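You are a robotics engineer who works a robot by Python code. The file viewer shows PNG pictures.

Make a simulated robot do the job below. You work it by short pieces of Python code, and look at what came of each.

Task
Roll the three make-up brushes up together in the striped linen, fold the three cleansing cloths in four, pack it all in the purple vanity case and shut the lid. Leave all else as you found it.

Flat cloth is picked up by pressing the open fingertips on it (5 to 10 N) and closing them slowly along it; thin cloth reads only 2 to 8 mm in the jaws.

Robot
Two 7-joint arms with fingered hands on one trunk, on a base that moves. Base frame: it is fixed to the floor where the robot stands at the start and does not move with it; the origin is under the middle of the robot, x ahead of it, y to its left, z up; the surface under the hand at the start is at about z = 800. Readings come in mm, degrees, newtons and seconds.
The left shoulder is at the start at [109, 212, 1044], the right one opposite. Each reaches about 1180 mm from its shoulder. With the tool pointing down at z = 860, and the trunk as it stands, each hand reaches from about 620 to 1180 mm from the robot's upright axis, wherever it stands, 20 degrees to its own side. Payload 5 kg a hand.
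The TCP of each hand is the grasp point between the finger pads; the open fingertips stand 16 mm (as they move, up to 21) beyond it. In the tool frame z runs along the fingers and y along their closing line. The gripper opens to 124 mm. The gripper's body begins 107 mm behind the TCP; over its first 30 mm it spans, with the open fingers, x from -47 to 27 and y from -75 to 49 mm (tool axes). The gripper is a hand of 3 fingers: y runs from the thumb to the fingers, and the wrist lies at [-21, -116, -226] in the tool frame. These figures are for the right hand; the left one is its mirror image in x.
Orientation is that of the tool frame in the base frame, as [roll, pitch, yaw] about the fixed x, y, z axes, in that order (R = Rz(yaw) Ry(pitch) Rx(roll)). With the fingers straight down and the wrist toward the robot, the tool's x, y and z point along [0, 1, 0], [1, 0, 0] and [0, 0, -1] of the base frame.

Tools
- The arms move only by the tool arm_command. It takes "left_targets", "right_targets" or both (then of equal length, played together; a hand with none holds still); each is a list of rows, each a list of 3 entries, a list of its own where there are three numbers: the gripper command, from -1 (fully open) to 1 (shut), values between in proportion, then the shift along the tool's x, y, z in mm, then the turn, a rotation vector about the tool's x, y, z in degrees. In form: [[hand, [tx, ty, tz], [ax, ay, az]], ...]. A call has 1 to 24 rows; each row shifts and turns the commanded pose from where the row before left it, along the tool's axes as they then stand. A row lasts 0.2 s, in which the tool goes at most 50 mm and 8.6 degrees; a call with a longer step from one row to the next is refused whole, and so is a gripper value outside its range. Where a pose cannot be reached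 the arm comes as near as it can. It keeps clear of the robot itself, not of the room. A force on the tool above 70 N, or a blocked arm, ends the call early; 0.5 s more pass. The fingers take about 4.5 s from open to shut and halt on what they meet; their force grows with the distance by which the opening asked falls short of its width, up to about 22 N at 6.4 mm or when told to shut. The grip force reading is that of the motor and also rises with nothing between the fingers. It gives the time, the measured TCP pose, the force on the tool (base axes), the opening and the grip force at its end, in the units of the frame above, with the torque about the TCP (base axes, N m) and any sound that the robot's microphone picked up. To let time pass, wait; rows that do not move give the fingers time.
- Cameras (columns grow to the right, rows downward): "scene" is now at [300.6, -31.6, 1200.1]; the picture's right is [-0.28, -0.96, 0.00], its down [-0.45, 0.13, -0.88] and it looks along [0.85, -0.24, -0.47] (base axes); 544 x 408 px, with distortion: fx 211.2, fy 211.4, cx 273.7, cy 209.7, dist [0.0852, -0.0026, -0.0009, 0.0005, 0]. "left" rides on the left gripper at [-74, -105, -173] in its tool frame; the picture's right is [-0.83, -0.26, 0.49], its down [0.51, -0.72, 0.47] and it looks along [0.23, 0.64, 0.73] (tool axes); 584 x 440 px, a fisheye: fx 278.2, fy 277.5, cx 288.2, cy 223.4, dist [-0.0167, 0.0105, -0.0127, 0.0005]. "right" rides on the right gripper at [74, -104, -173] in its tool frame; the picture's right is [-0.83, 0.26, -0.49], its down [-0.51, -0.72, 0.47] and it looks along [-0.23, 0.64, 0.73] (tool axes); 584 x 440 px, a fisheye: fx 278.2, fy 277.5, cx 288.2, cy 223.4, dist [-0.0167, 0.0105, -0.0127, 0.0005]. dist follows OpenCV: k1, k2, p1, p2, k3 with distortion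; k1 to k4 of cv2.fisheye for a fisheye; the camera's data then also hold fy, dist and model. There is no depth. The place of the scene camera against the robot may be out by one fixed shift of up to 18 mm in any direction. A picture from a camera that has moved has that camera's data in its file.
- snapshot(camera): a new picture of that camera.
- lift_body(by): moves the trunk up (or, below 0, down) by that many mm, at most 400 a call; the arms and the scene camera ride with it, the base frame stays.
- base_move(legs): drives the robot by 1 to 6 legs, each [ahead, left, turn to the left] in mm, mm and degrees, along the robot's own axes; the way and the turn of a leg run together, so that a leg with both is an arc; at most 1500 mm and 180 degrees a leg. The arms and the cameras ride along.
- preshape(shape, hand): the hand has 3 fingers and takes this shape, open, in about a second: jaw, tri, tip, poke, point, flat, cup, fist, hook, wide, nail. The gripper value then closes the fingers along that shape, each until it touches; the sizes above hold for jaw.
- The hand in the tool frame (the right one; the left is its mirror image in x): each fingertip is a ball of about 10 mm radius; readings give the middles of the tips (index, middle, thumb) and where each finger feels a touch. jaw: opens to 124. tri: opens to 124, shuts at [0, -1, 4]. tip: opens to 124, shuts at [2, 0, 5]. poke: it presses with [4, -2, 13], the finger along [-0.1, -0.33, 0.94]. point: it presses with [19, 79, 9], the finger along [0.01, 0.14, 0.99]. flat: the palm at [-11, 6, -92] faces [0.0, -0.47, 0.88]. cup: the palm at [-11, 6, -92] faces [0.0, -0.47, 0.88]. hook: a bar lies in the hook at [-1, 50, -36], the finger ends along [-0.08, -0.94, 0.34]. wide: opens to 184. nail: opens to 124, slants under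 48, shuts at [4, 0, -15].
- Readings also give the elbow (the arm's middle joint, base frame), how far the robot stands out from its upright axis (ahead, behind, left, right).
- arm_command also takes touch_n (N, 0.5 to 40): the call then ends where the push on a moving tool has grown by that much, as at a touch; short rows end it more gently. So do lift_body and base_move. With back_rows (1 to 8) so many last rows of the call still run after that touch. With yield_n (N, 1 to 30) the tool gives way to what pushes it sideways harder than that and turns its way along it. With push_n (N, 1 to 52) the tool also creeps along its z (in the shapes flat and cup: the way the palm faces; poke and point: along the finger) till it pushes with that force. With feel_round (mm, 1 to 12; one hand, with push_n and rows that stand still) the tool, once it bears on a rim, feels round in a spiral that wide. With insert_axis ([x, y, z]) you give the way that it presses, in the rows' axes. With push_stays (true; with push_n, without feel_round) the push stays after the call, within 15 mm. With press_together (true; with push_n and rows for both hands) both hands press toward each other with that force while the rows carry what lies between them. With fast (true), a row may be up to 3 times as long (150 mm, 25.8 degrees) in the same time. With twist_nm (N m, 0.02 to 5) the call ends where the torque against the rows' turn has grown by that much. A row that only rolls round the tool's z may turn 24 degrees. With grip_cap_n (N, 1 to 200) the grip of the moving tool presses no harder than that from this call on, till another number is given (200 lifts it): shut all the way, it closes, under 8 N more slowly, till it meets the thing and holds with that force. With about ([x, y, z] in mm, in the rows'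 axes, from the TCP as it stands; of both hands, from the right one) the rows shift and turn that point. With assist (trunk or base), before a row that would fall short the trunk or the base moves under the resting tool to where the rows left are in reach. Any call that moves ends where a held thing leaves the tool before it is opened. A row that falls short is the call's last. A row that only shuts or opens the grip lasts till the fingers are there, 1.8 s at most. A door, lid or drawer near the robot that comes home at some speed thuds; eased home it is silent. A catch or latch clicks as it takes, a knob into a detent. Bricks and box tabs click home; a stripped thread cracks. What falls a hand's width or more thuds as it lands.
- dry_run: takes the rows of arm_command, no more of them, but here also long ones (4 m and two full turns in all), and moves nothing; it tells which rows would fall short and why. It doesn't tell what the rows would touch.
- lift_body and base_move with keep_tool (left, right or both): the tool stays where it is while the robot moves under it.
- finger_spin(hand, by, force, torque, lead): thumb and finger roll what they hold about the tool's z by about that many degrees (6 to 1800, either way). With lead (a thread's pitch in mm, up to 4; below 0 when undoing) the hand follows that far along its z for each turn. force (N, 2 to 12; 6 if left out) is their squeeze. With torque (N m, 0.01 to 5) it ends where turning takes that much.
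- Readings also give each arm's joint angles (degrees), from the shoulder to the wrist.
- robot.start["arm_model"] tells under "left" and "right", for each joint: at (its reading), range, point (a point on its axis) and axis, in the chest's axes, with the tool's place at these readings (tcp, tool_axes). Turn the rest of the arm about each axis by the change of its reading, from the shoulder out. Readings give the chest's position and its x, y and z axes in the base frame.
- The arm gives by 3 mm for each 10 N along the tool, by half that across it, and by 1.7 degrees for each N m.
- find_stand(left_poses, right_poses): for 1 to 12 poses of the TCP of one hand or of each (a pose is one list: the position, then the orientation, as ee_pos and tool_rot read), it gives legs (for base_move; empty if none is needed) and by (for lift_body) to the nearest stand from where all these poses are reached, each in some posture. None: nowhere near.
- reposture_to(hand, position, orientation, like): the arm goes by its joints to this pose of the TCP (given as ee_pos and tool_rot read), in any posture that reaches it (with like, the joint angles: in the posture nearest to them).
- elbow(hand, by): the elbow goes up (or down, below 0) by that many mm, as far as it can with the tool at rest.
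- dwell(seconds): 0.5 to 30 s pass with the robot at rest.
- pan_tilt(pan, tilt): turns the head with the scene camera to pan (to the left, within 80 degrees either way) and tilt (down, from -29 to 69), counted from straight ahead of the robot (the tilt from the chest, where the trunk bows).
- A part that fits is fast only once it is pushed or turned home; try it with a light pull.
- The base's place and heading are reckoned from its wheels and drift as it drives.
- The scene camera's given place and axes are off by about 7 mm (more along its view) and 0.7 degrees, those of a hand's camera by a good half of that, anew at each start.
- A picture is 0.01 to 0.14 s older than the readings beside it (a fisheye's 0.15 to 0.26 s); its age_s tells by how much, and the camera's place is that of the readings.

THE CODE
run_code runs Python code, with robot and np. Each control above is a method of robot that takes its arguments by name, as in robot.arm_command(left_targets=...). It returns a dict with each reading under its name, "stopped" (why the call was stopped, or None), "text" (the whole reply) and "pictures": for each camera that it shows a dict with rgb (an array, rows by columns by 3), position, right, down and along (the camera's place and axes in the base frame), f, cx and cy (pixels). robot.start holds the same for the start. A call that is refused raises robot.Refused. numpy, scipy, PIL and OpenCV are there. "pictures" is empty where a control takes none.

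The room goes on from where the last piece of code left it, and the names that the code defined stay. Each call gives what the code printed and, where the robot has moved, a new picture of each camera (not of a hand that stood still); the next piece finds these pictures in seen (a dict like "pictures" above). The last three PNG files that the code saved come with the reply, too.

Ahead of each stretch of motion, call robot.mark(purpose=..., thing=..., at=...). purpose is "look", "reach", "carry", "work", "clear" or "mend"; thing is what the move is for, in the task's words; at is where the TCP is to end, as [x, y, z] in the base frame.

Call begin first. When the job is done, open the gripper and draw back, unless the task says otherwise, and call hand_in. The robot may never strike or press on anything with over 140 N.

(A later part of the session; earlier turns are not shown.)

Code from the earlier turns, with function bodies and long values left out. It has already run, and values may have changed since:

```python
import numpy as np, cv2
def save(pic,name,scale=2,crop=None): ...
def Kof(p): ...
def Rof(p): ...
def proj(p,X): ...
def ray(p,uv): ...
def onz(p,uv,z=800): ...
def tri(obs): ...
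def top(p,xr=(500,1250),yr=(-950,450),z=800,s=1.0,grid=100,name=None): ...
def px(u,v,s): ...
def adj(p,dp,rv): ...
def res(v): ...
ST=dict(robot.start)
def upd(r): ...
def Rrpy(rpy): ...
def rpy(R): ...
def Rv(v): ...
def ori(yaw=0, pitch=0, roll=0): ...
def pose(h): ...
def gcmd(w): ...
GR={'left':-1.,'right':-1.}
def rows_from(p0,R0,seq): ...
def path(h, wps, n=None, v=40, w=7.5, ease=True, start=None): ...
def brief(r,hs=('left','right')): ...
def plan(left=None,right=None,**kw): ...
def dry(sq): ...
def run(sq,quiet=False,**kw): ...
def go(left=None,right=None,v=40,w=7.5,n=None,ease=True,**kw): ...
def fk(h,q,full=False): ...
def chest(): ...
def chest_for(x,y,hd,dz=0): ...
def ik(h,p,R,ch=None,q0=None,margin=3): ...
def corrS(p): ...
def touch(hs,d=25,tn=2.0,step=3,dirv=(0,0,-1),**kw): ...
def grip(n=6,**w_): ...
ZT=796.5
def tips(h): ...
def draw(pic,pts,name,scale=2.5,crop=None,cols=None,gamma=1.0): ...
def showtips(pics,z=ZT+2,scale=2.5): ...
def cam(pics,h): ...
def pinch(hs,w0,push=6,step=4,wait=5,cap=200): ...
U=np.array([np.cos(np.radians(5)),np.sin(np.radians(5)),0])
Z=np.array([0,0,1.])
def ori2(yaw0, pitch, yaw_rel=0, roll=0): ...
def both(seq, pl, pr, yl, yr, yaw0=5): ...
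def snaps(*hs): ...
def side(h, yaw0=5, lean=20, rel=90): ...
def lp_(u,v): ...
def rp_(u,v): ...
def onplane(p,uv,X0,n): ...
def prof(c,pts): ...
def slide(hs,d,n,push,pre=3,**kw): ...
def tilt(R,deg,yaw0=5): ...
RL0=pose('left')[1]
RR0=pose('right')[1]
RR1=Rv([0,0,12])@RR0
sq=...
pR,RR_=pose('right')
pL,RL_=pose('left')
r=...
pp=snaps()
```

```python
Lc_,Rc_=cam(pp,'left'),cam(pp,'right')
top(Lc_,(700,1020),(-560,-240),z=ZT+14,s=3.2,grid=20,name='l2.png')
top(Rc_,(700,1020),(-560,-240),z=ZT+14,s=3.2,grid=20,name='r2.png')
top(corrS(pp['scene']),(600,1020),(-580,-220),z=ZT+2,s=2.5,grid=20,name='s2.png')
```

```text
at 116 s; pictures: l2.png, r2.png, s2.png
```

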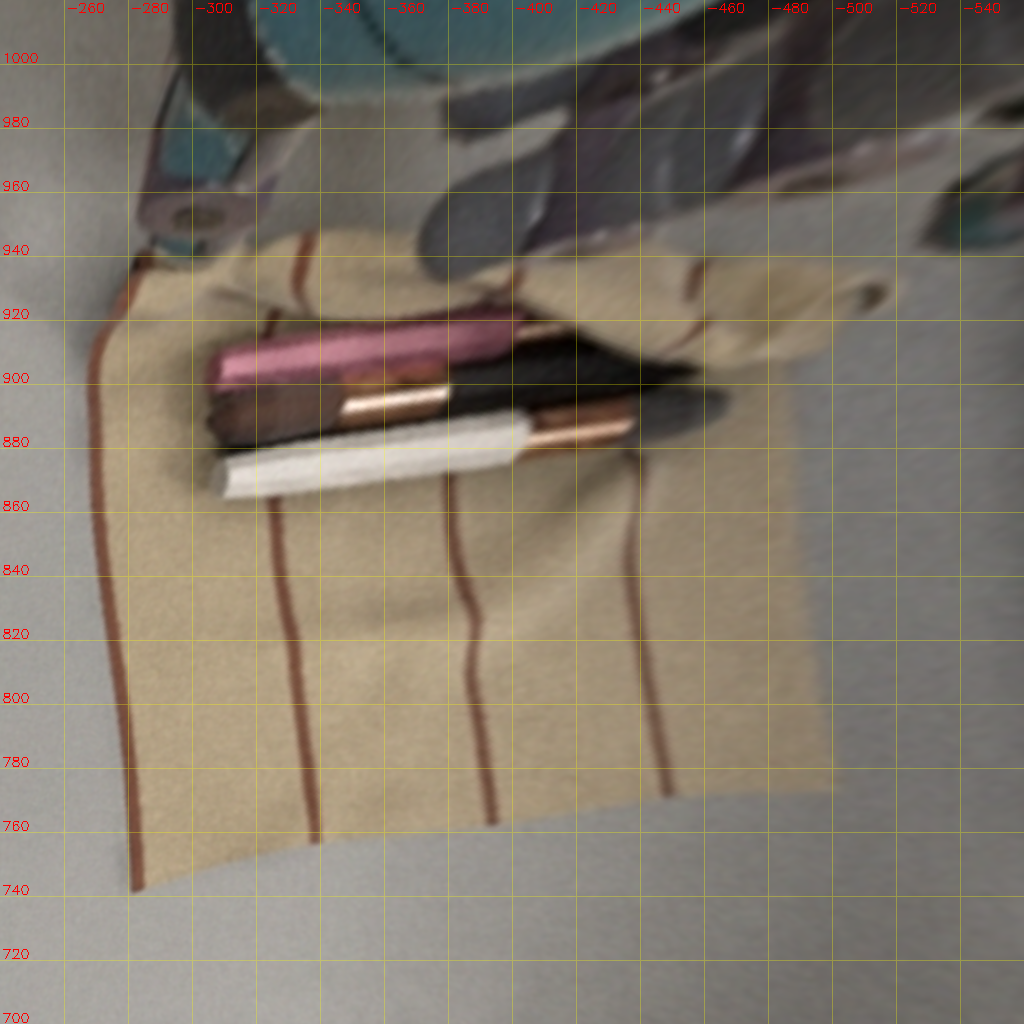

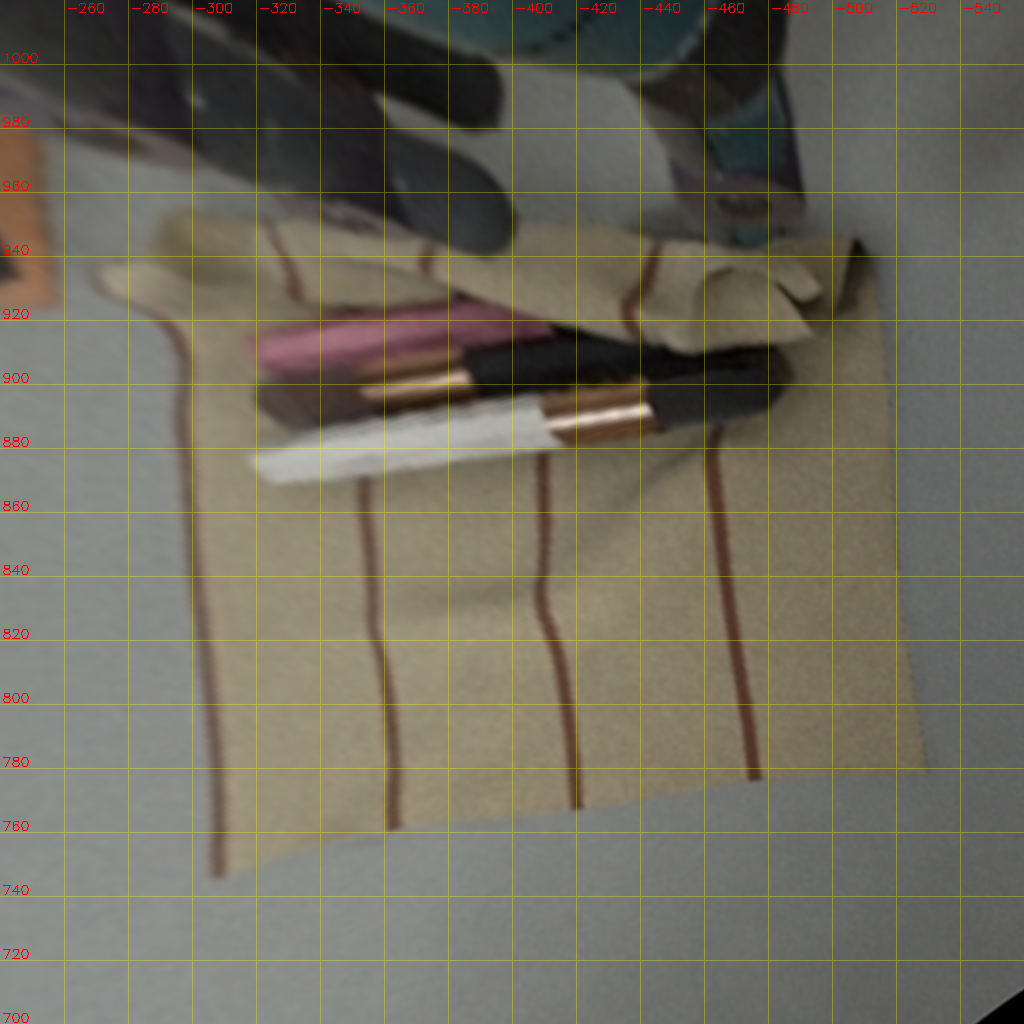

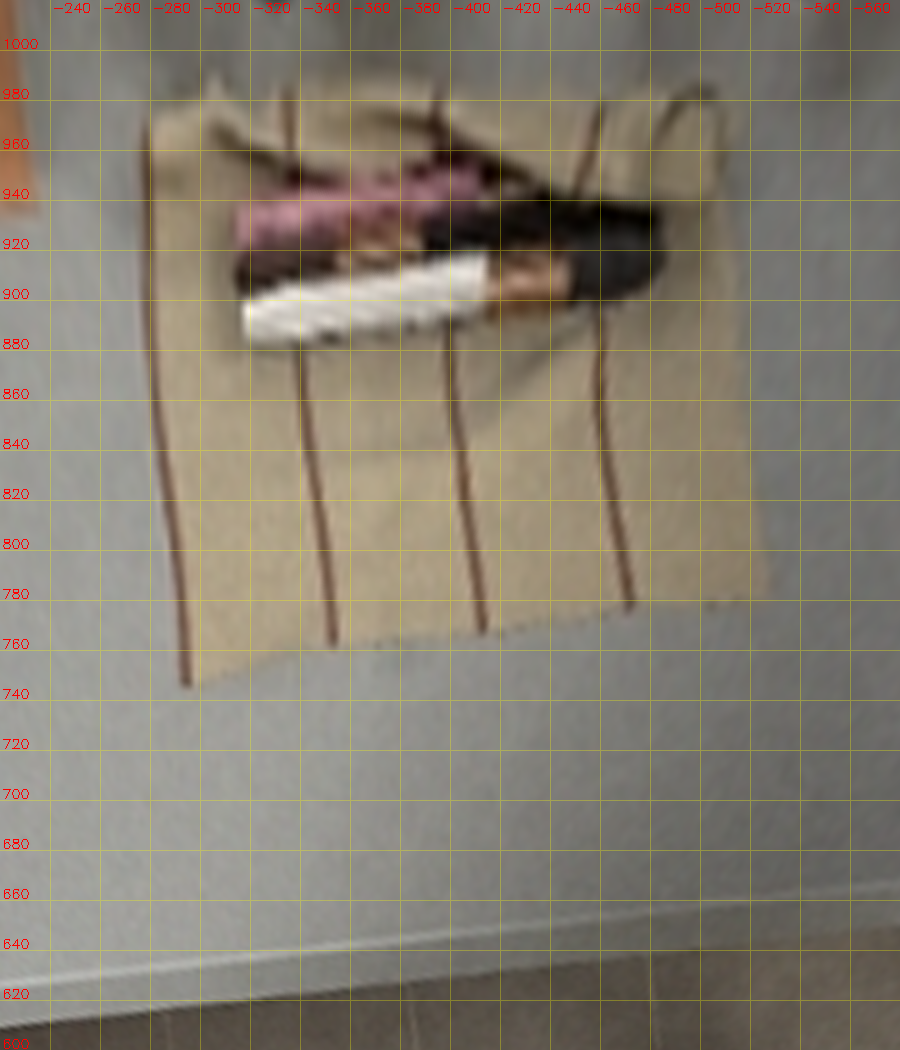

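```python
def lp_(u,v): return (220+(u+.5)/5-.5,100+(v+.5)/5-.5)
def rp_(u,v): return (150+(u+.5)/5-.5,100+(v+.5)/5-.5)
Sc_=corrS(pp['scene'])
def sp_(u,v): return (195+(u+.5)/10-.5,195+(v+.5)/10-.5)
print('R corner tip',tri([(Lc_,lp_(320,325)),(Rc_,rp_(510,1168))]))
print('Z near fold R end',tri([(Lc_,lp_(372,342)),(Rc_,rp_(452,1130))]))
print('s4 near',tri([(Lc_,lp_(405,450)),(Rc_,rp_(508,888)),(Sc_,sp_(765,298))]))
print('s4 top',tri([(Lc_,lp_(378,450)),(Rc_,rp_(545,892))]))
print('s4 far',tri([(Lc_,lp_(335,495)),(Rc_,rp_(606,972)),(Sc_,sp_(775,245))]))
print('s3 near',tri([(Lc_,lp_(410,643)),(Rc_,rp_(638,694)),(Sc_,sp_(588,268))]))
print('s2 near',tri([(Lc_,lp_(492,860)),(Rc_,rp_(645,553)),(Sc_,sp_(413,312))]))
print('s2 far',tri([(Lc_,lp_(418,905)),(Rc_,rp_(708,574)),(Sc_,sp_(408,272))]))
print('L edge top',tri([(Lc_,lp_(505,1105)),(Rc_,rp_(695,412)),(Sc_,sp_(236,310))]))
print('L cone',tri([(Lc_,lp_(450,985)),(Rc_,rp_(695,470)),(Sc_,sp_(320,272))]))
print('pink end',tri([(Lc_,lp_(592,930)),(Rc_,rp_(600,478))]),'white end',tri([(Lc_,lp_(720,835)),(Rc_,rp_(498,398))]),'white tip',tri([(Lc_,lp_(438,365)),(Rc_,rp_(415,1062))]))
```

```text
R corner tip (array([ 918.3, -501.4,  824.2]), [2.5, 2.5])
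Z near fold R end (array([ 912.2, -494.7,  811.9]), [2.5, 2.5])
s4 near (array([ 908.9, -444.3,  818.3]), [2.7, 0.7, 2.3])
s4 top (array([ 912.8, -444.5,  822.8]), [2.0, 2.0])
s4 far (array([ 934.9, -451.5,  820.3]), [4.3, 1.0, 3.4])
s3 near (array([ 922., -389.,  826.]), [5.6, 1.7, 4.1])
s2 near (array([ 924.6, -335.2,  814.4]), [4.1, 1.0, 4.2])
s2 far (array([ 941.6, -333.5,  819.9]), [3.5, 0.2, 3.6])
L edge top (array([ 928.3, -281.7,  820.9]), [1.8, 3.0, 3.3])
L cone (array([ 929.8, -308. ,  827.4]), [2.5, 4.6, 5.8])
pink end (array([ 911.2, -311.8,  802.4]), [1.3, 1.3]) white end (array([ 875.5, -313. ,  802.7]), [0.7, 0.7]) white tip (array([ 904.3, -481.3,  800.9]), [4.9, 4.9])
at 116 s; pictures: none, as the robot has not moved
```

```python
robot.mark(purpose="mend",thing="striped linen, far end",at=[1000,-463,820])
r=go(left=[([903,-300,848],None),([914,-300,837],None),([926,-299,835],None),([937,-298,826],None),([948,-297,820],None),([982,-294,819],None)],
     right=[([893,-471,850],None),([902,-470,838],None),([926,-468,837.5],None),([945,-467,836],None),([958,-466,826],None),([968,-465,820],None),([1000,-462,819.5],None)],v=11)
pp=snaps(); P25=pp
save(pp['right'],'r.png',5,(120,80,380,380)); save(pp['left'],'l.png',5,(220,80,480,380)); save(pp['scene'],'s.png',10,(195,185,315,280))
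```

```text
t 119.3 stopped: None
  left [982.3, -292.8, 818.4] [178.0, -20.2, 4.7] F [-0.2, -0.1, 0.0] w 35.6 gf 0.0 elb [563.9, 80.1, 943.0]
  right [1000.5, -461.7, 819.2] [175.7, 14.8, 174.6] F [0.1, 0.2, -0.1] w 37.8 gf 0.1 elb [573.9, -813.9, 1081.1]
at 119 s; pictures: scene, right, left, r.png, l.png, s.png
```

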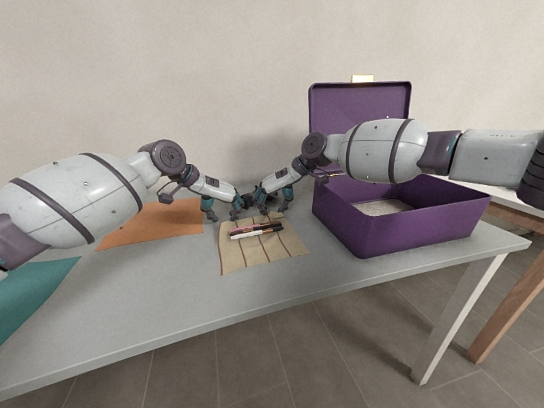

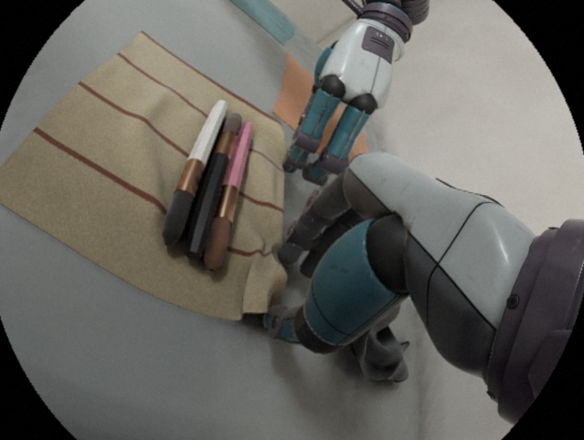

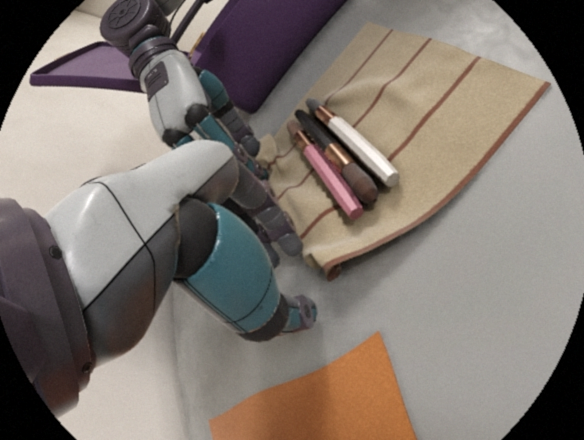

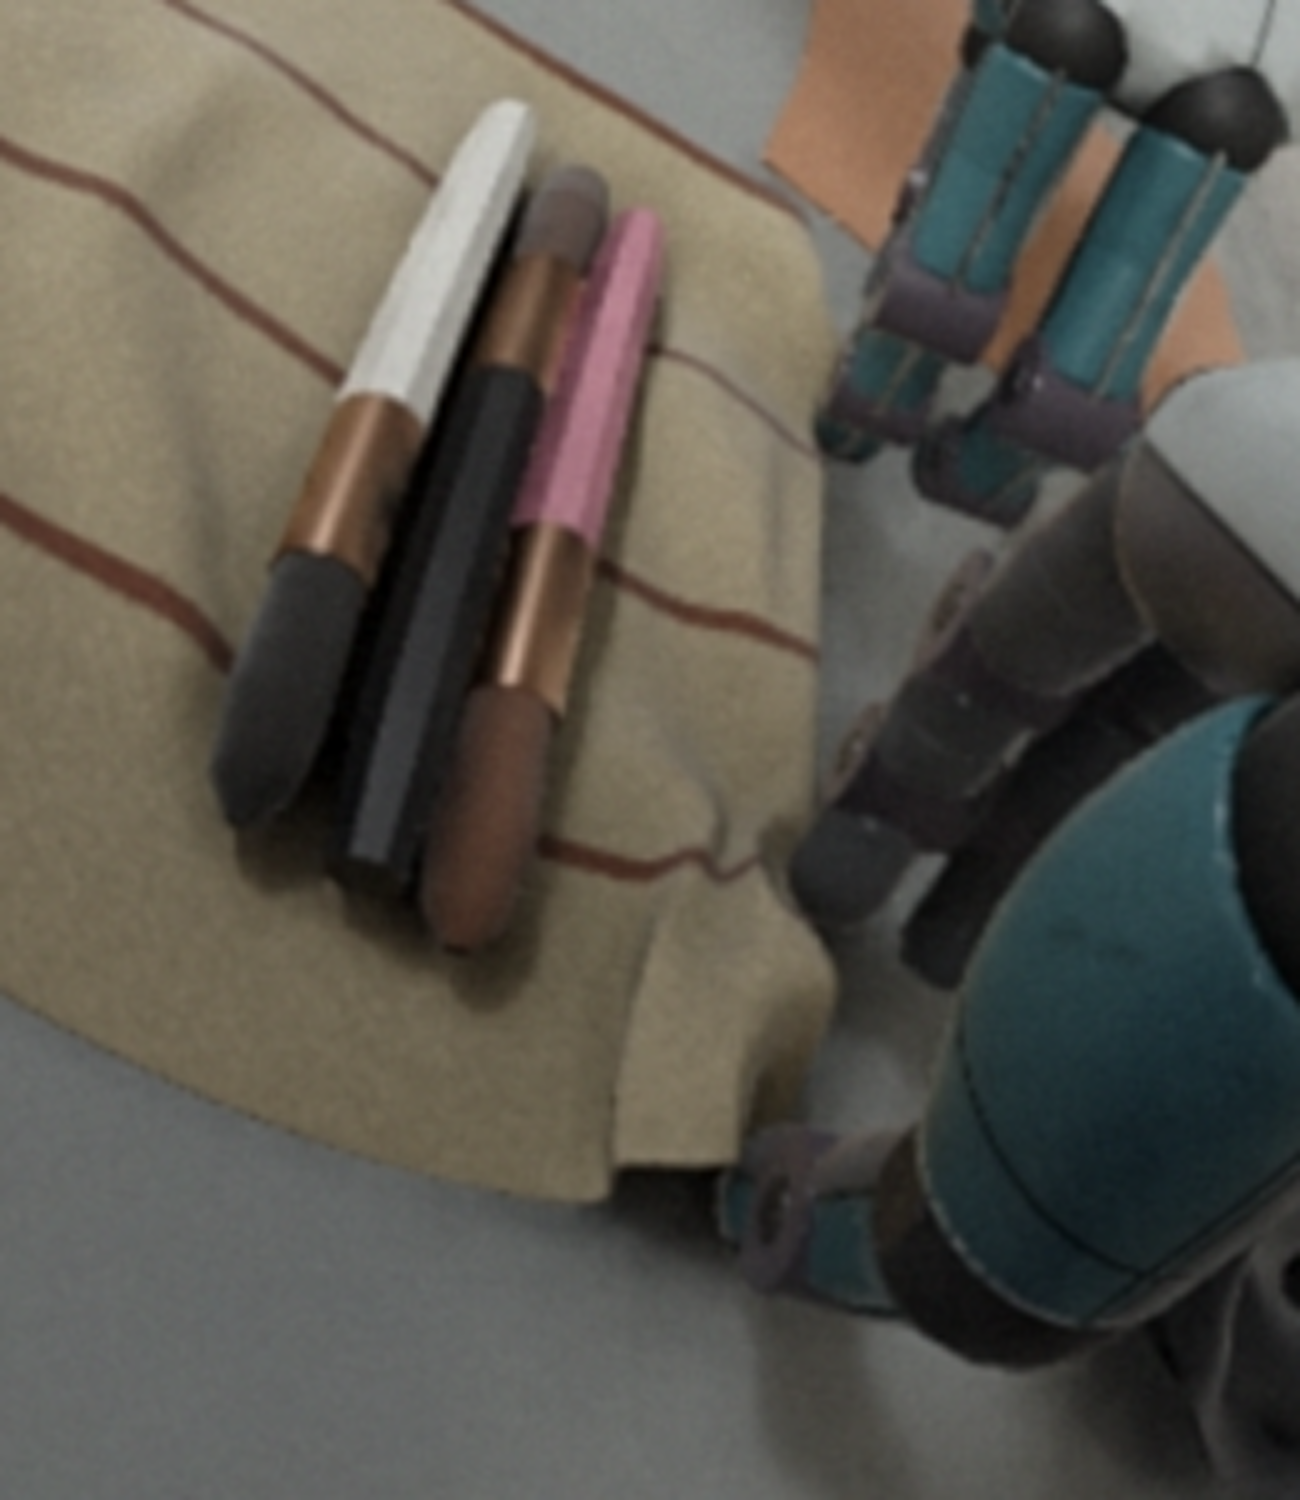

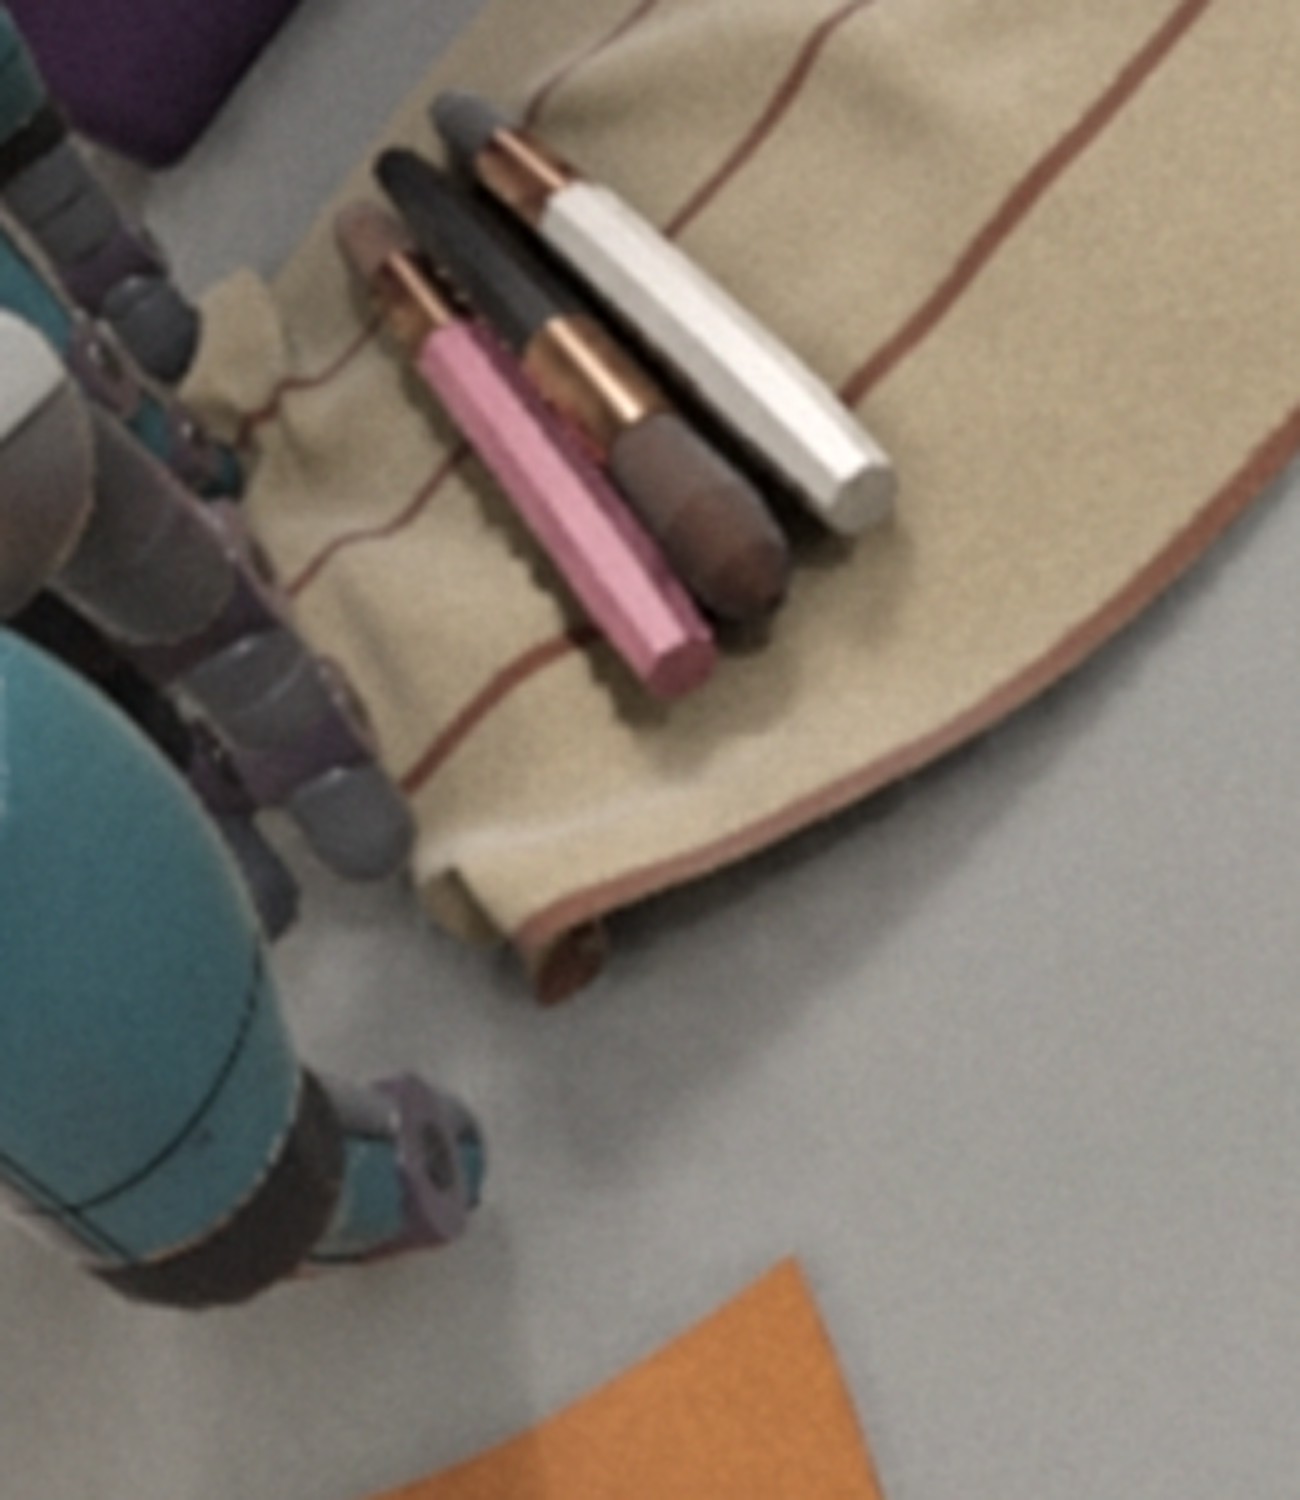

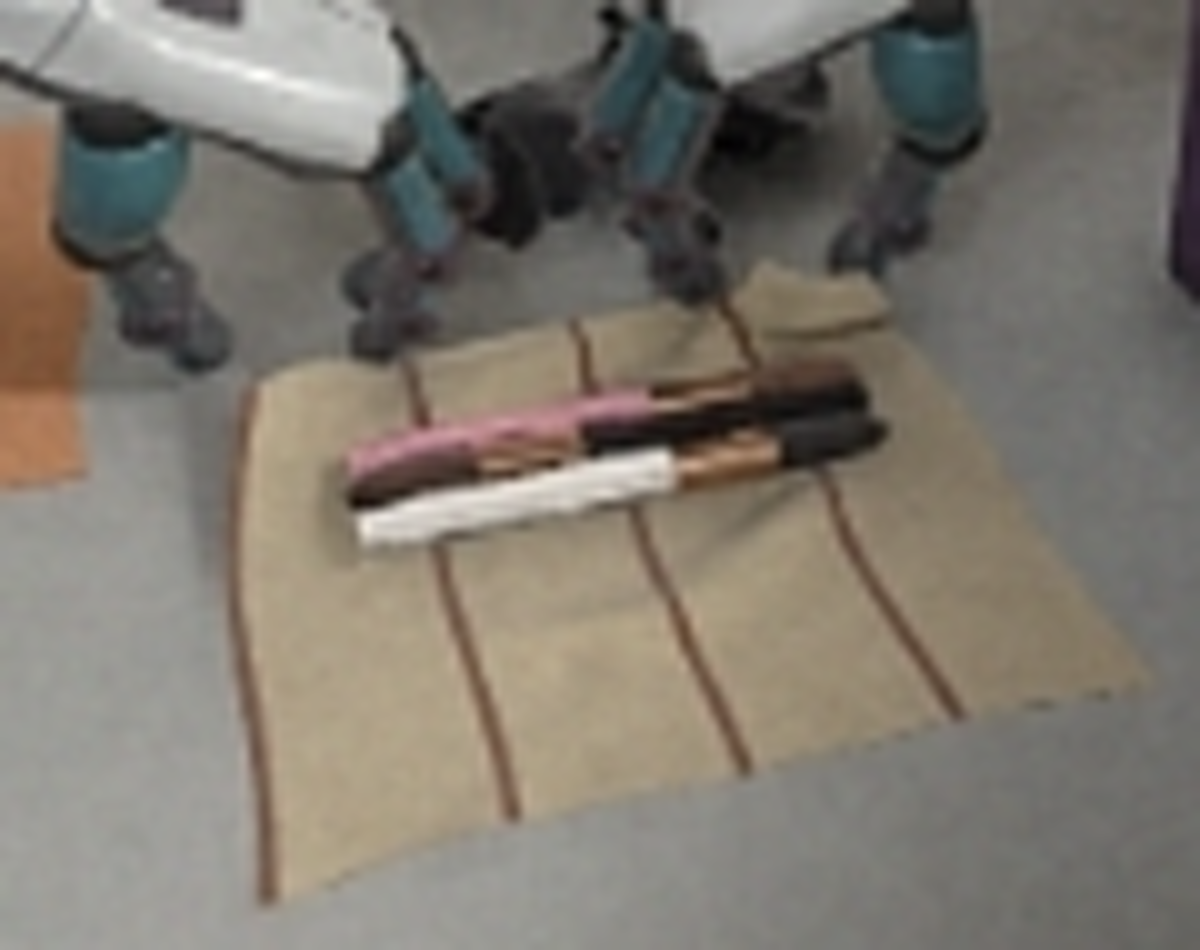

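```python
Lc_,Rc_=cam(pp,'left'),cam(pp,'right')
top(Lc_,(720,1020),(-560,-240),z=ZT+10,s=3.2,grid=20,name='l2.png')
top(Rc_,(720,1020),(-560,-240),z=ZT+10,s=3.2,grid=20,name='r2.png')
```

```text
at 119 s; pictures: l2.png, r2.png
```

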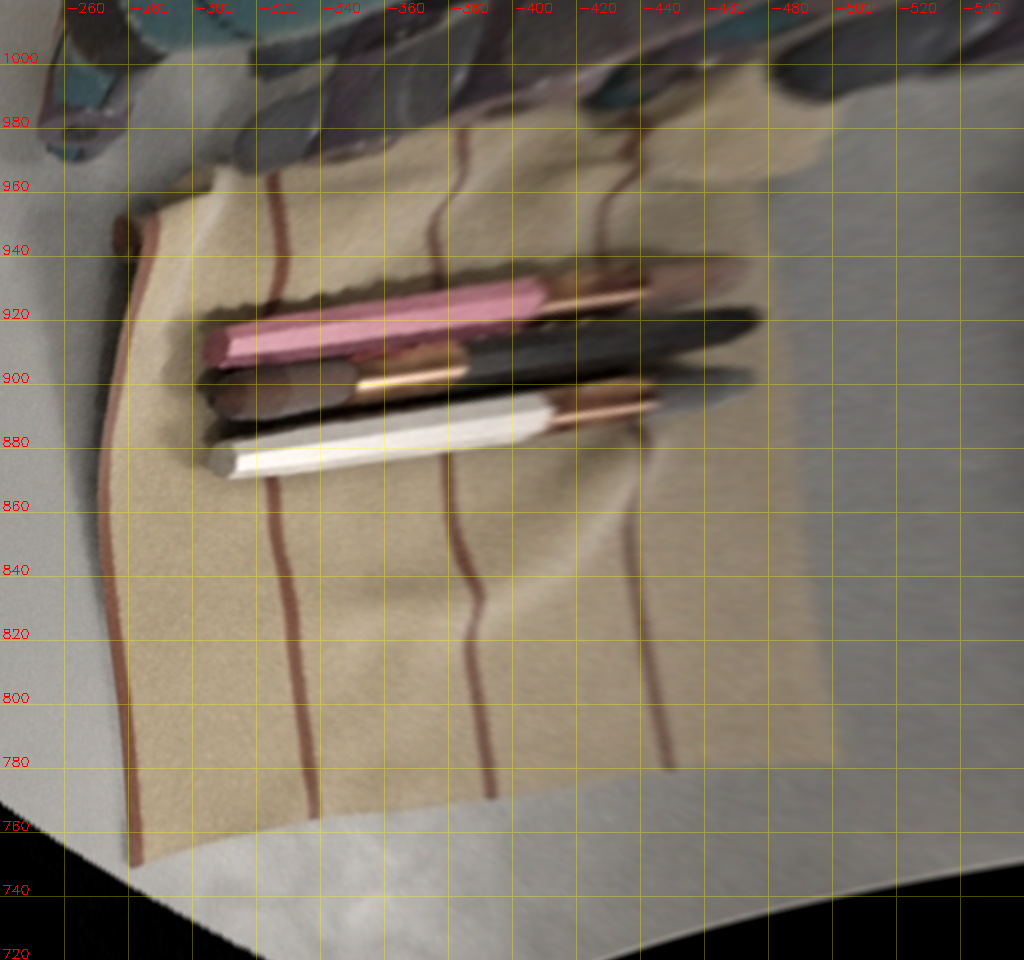

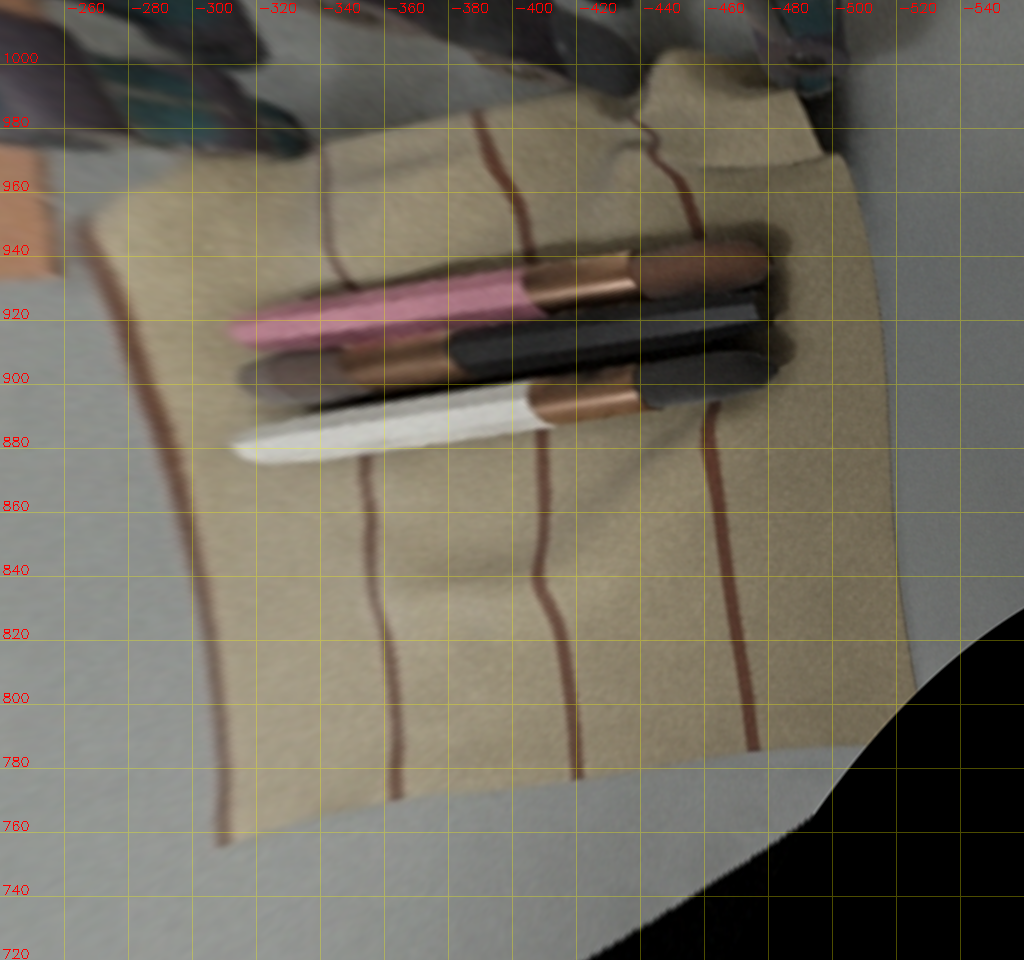

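```python
robot.mark(purpose="work",thing="three make-up brushes, to the linen's near end",at=[904,-322,820])
U2=np.array([np.cos(np.radians(7.5)),np.sin(np.radians(7.5)),0])
aL=np.array([942,-317,820.]); aR=np.array([960,-461,820.])
r=go(left=[([978,-297,838],None),([955,-312,842],None),(aL+[2,0,8],None),(aL,None)],right=[([997,-462,845],None),([972,-461,852],None),(aR+[1,0,12],None),(aR,None)],v=14,quiet=True)
r=go(left=[(aL-38*U2,None)],right=[(aR-38*U2,None)],v=7,ease=False)
pp=snaps(); P26=pp
Lc_,Rc_=cam(pp,'left'),cam(pp,'right')
top(Lc_,(700,1020),(-560,-240),z=ZT+6,s=3.2,grid=20,name='l2.png')
top(Rc_,(700,1020),(-560,-240),z=ZT+6,s=3.2,grid=20,name='r2.png')
```

```text
t 123.2 stopped: None
  left [905.0, -321.6, 820.7] [178.0, -20.4, 4.7] F [0.1, 0.0, 0.4] w 35.6 gf 0.1 elb [544.0, 112.9, 938.0]
  right [922.3, -466.6, 820.1] [175.5, 14.9, 174.5] F [0.5, 0.2, 0.7] w 37.8 gf 0.0 elb [530.1, -866.0, 1098.0]
at 123 s; pictures: scene, right, left, l2.png, r2.png
```

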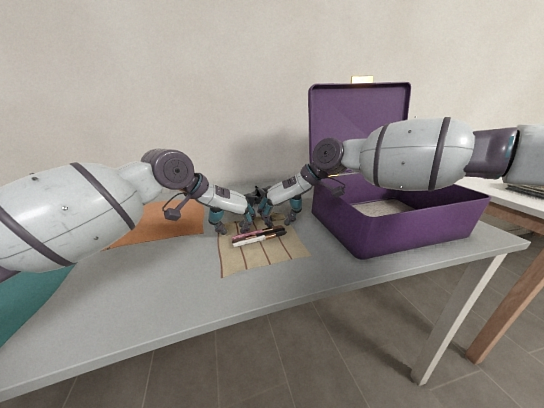

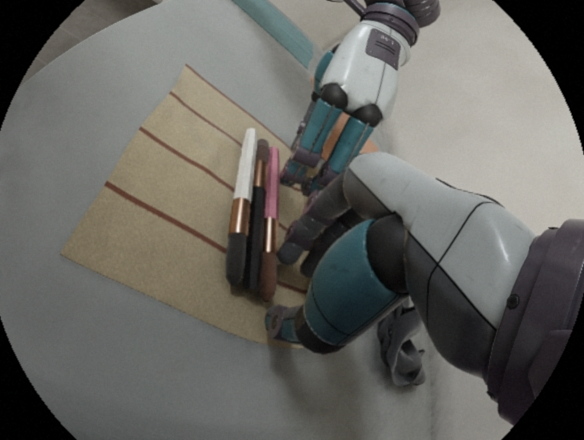

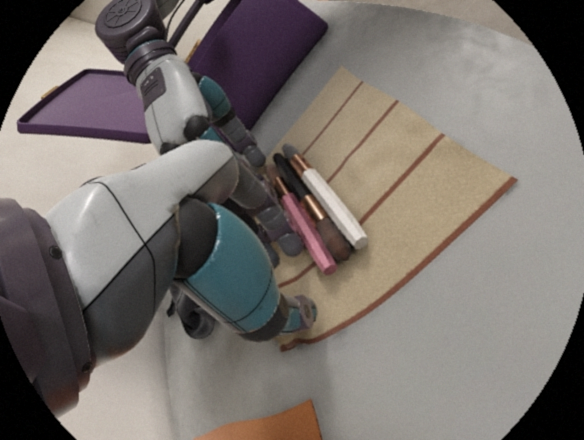

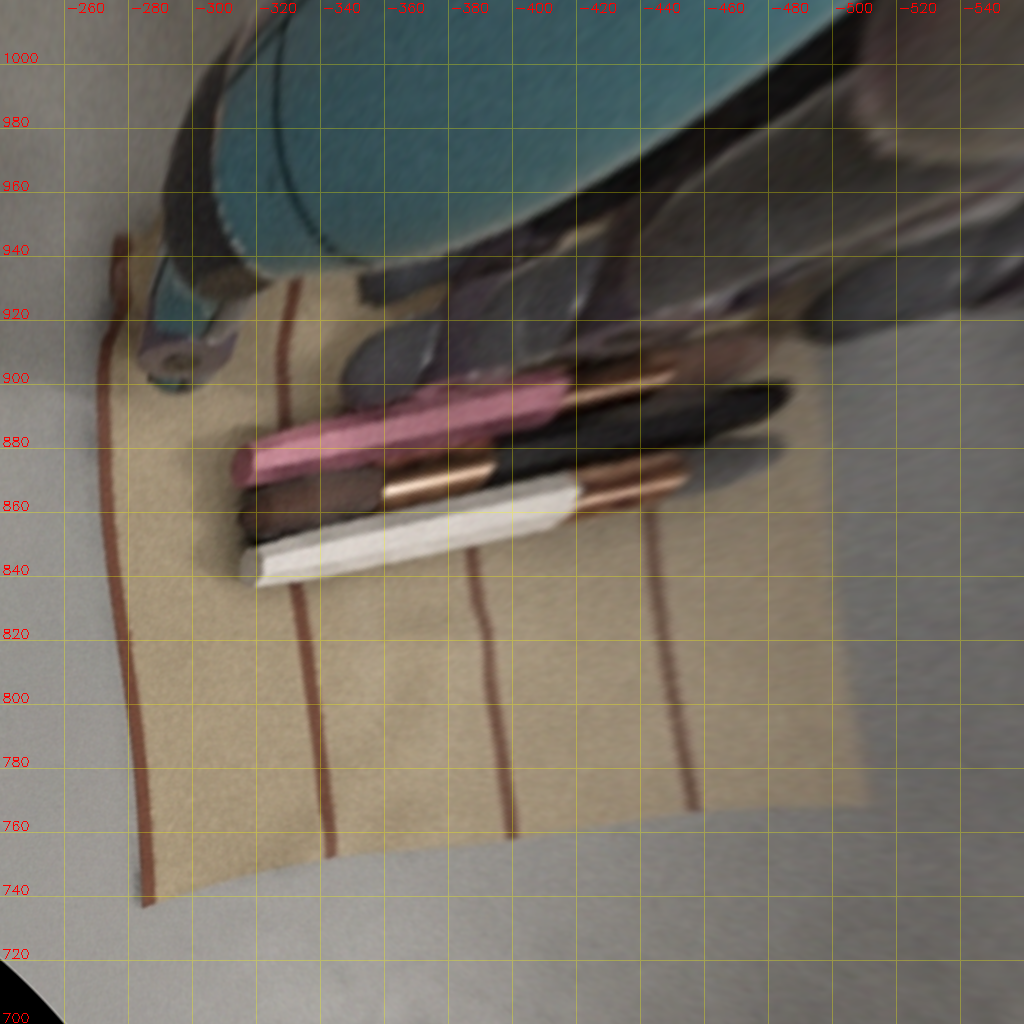

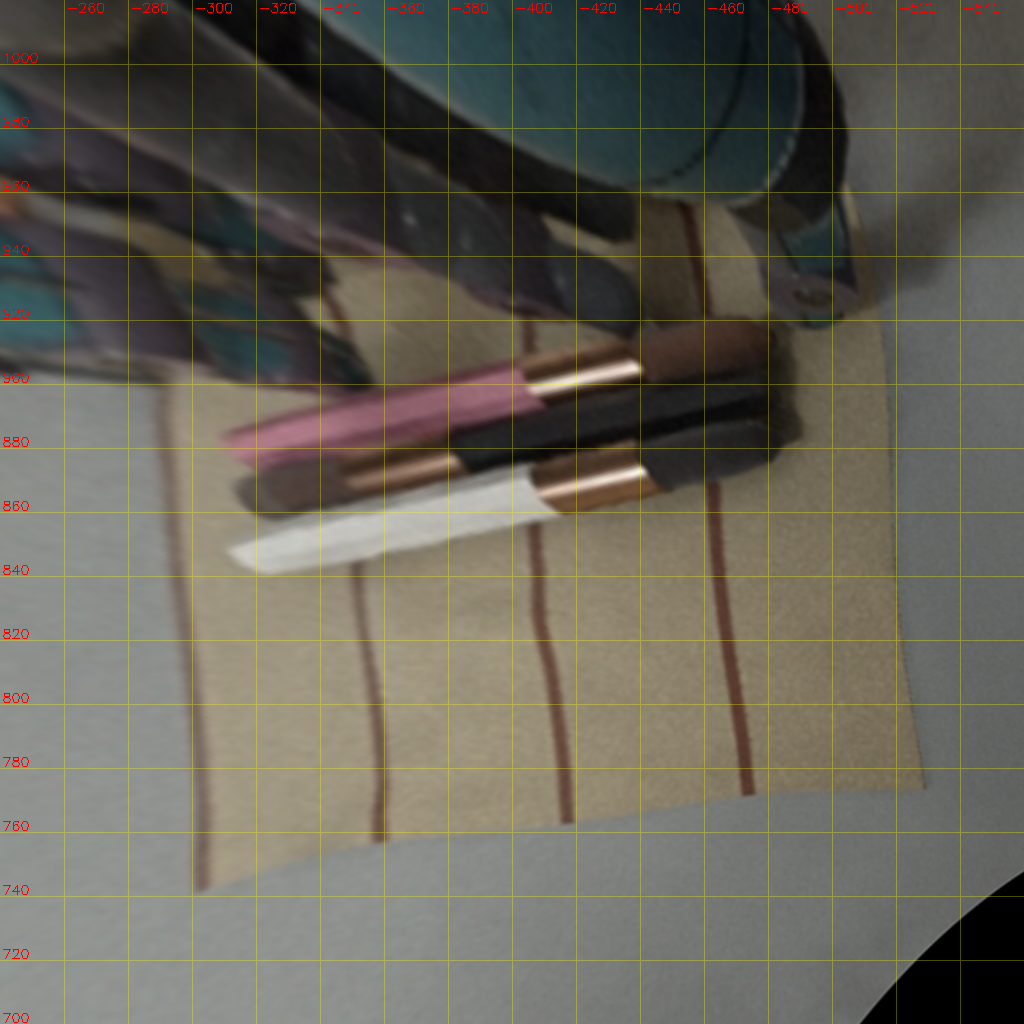

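```python
pL=pose('left')[0]; pR=pose('right')[0]; pL[2]=pR[2]=820.5
r=go(left=[(pL-17*U2,None)],right=[(pR-27*U2,None)],v=7,ease=False)
pp=snaps(); P27=pp
Lc_,Rc_=cam(pp,'left'),cam(pp,'right')
top(Lc_,(620,940),(-560,-240),z=ZT+2,s=3.2,grid=20,name='l2.png')
top(Rc_,(620,940),(-560,-240),z=ZT+2,s=3.2,grid=20,name='r2.png')
```

```text
t 124.6 stopped: None
  left [887.7, -324.5, 819.8] [178.0, -20.3, 4.7] F [-0.1, -0.6, 0.3] w 35.6 gf 0.2 elb [538.8, 120.1, 935.0]
  right [896.3, -470.1, 820.9] [175.5, 14.9, 174.5] F [0.3, 0.2, 0.2] w 38.4 gf 0.1 elb [514.9, -881.9, 1100.9]
at 125 s; pictures: scene, right, left, l2.png, r2.png
```

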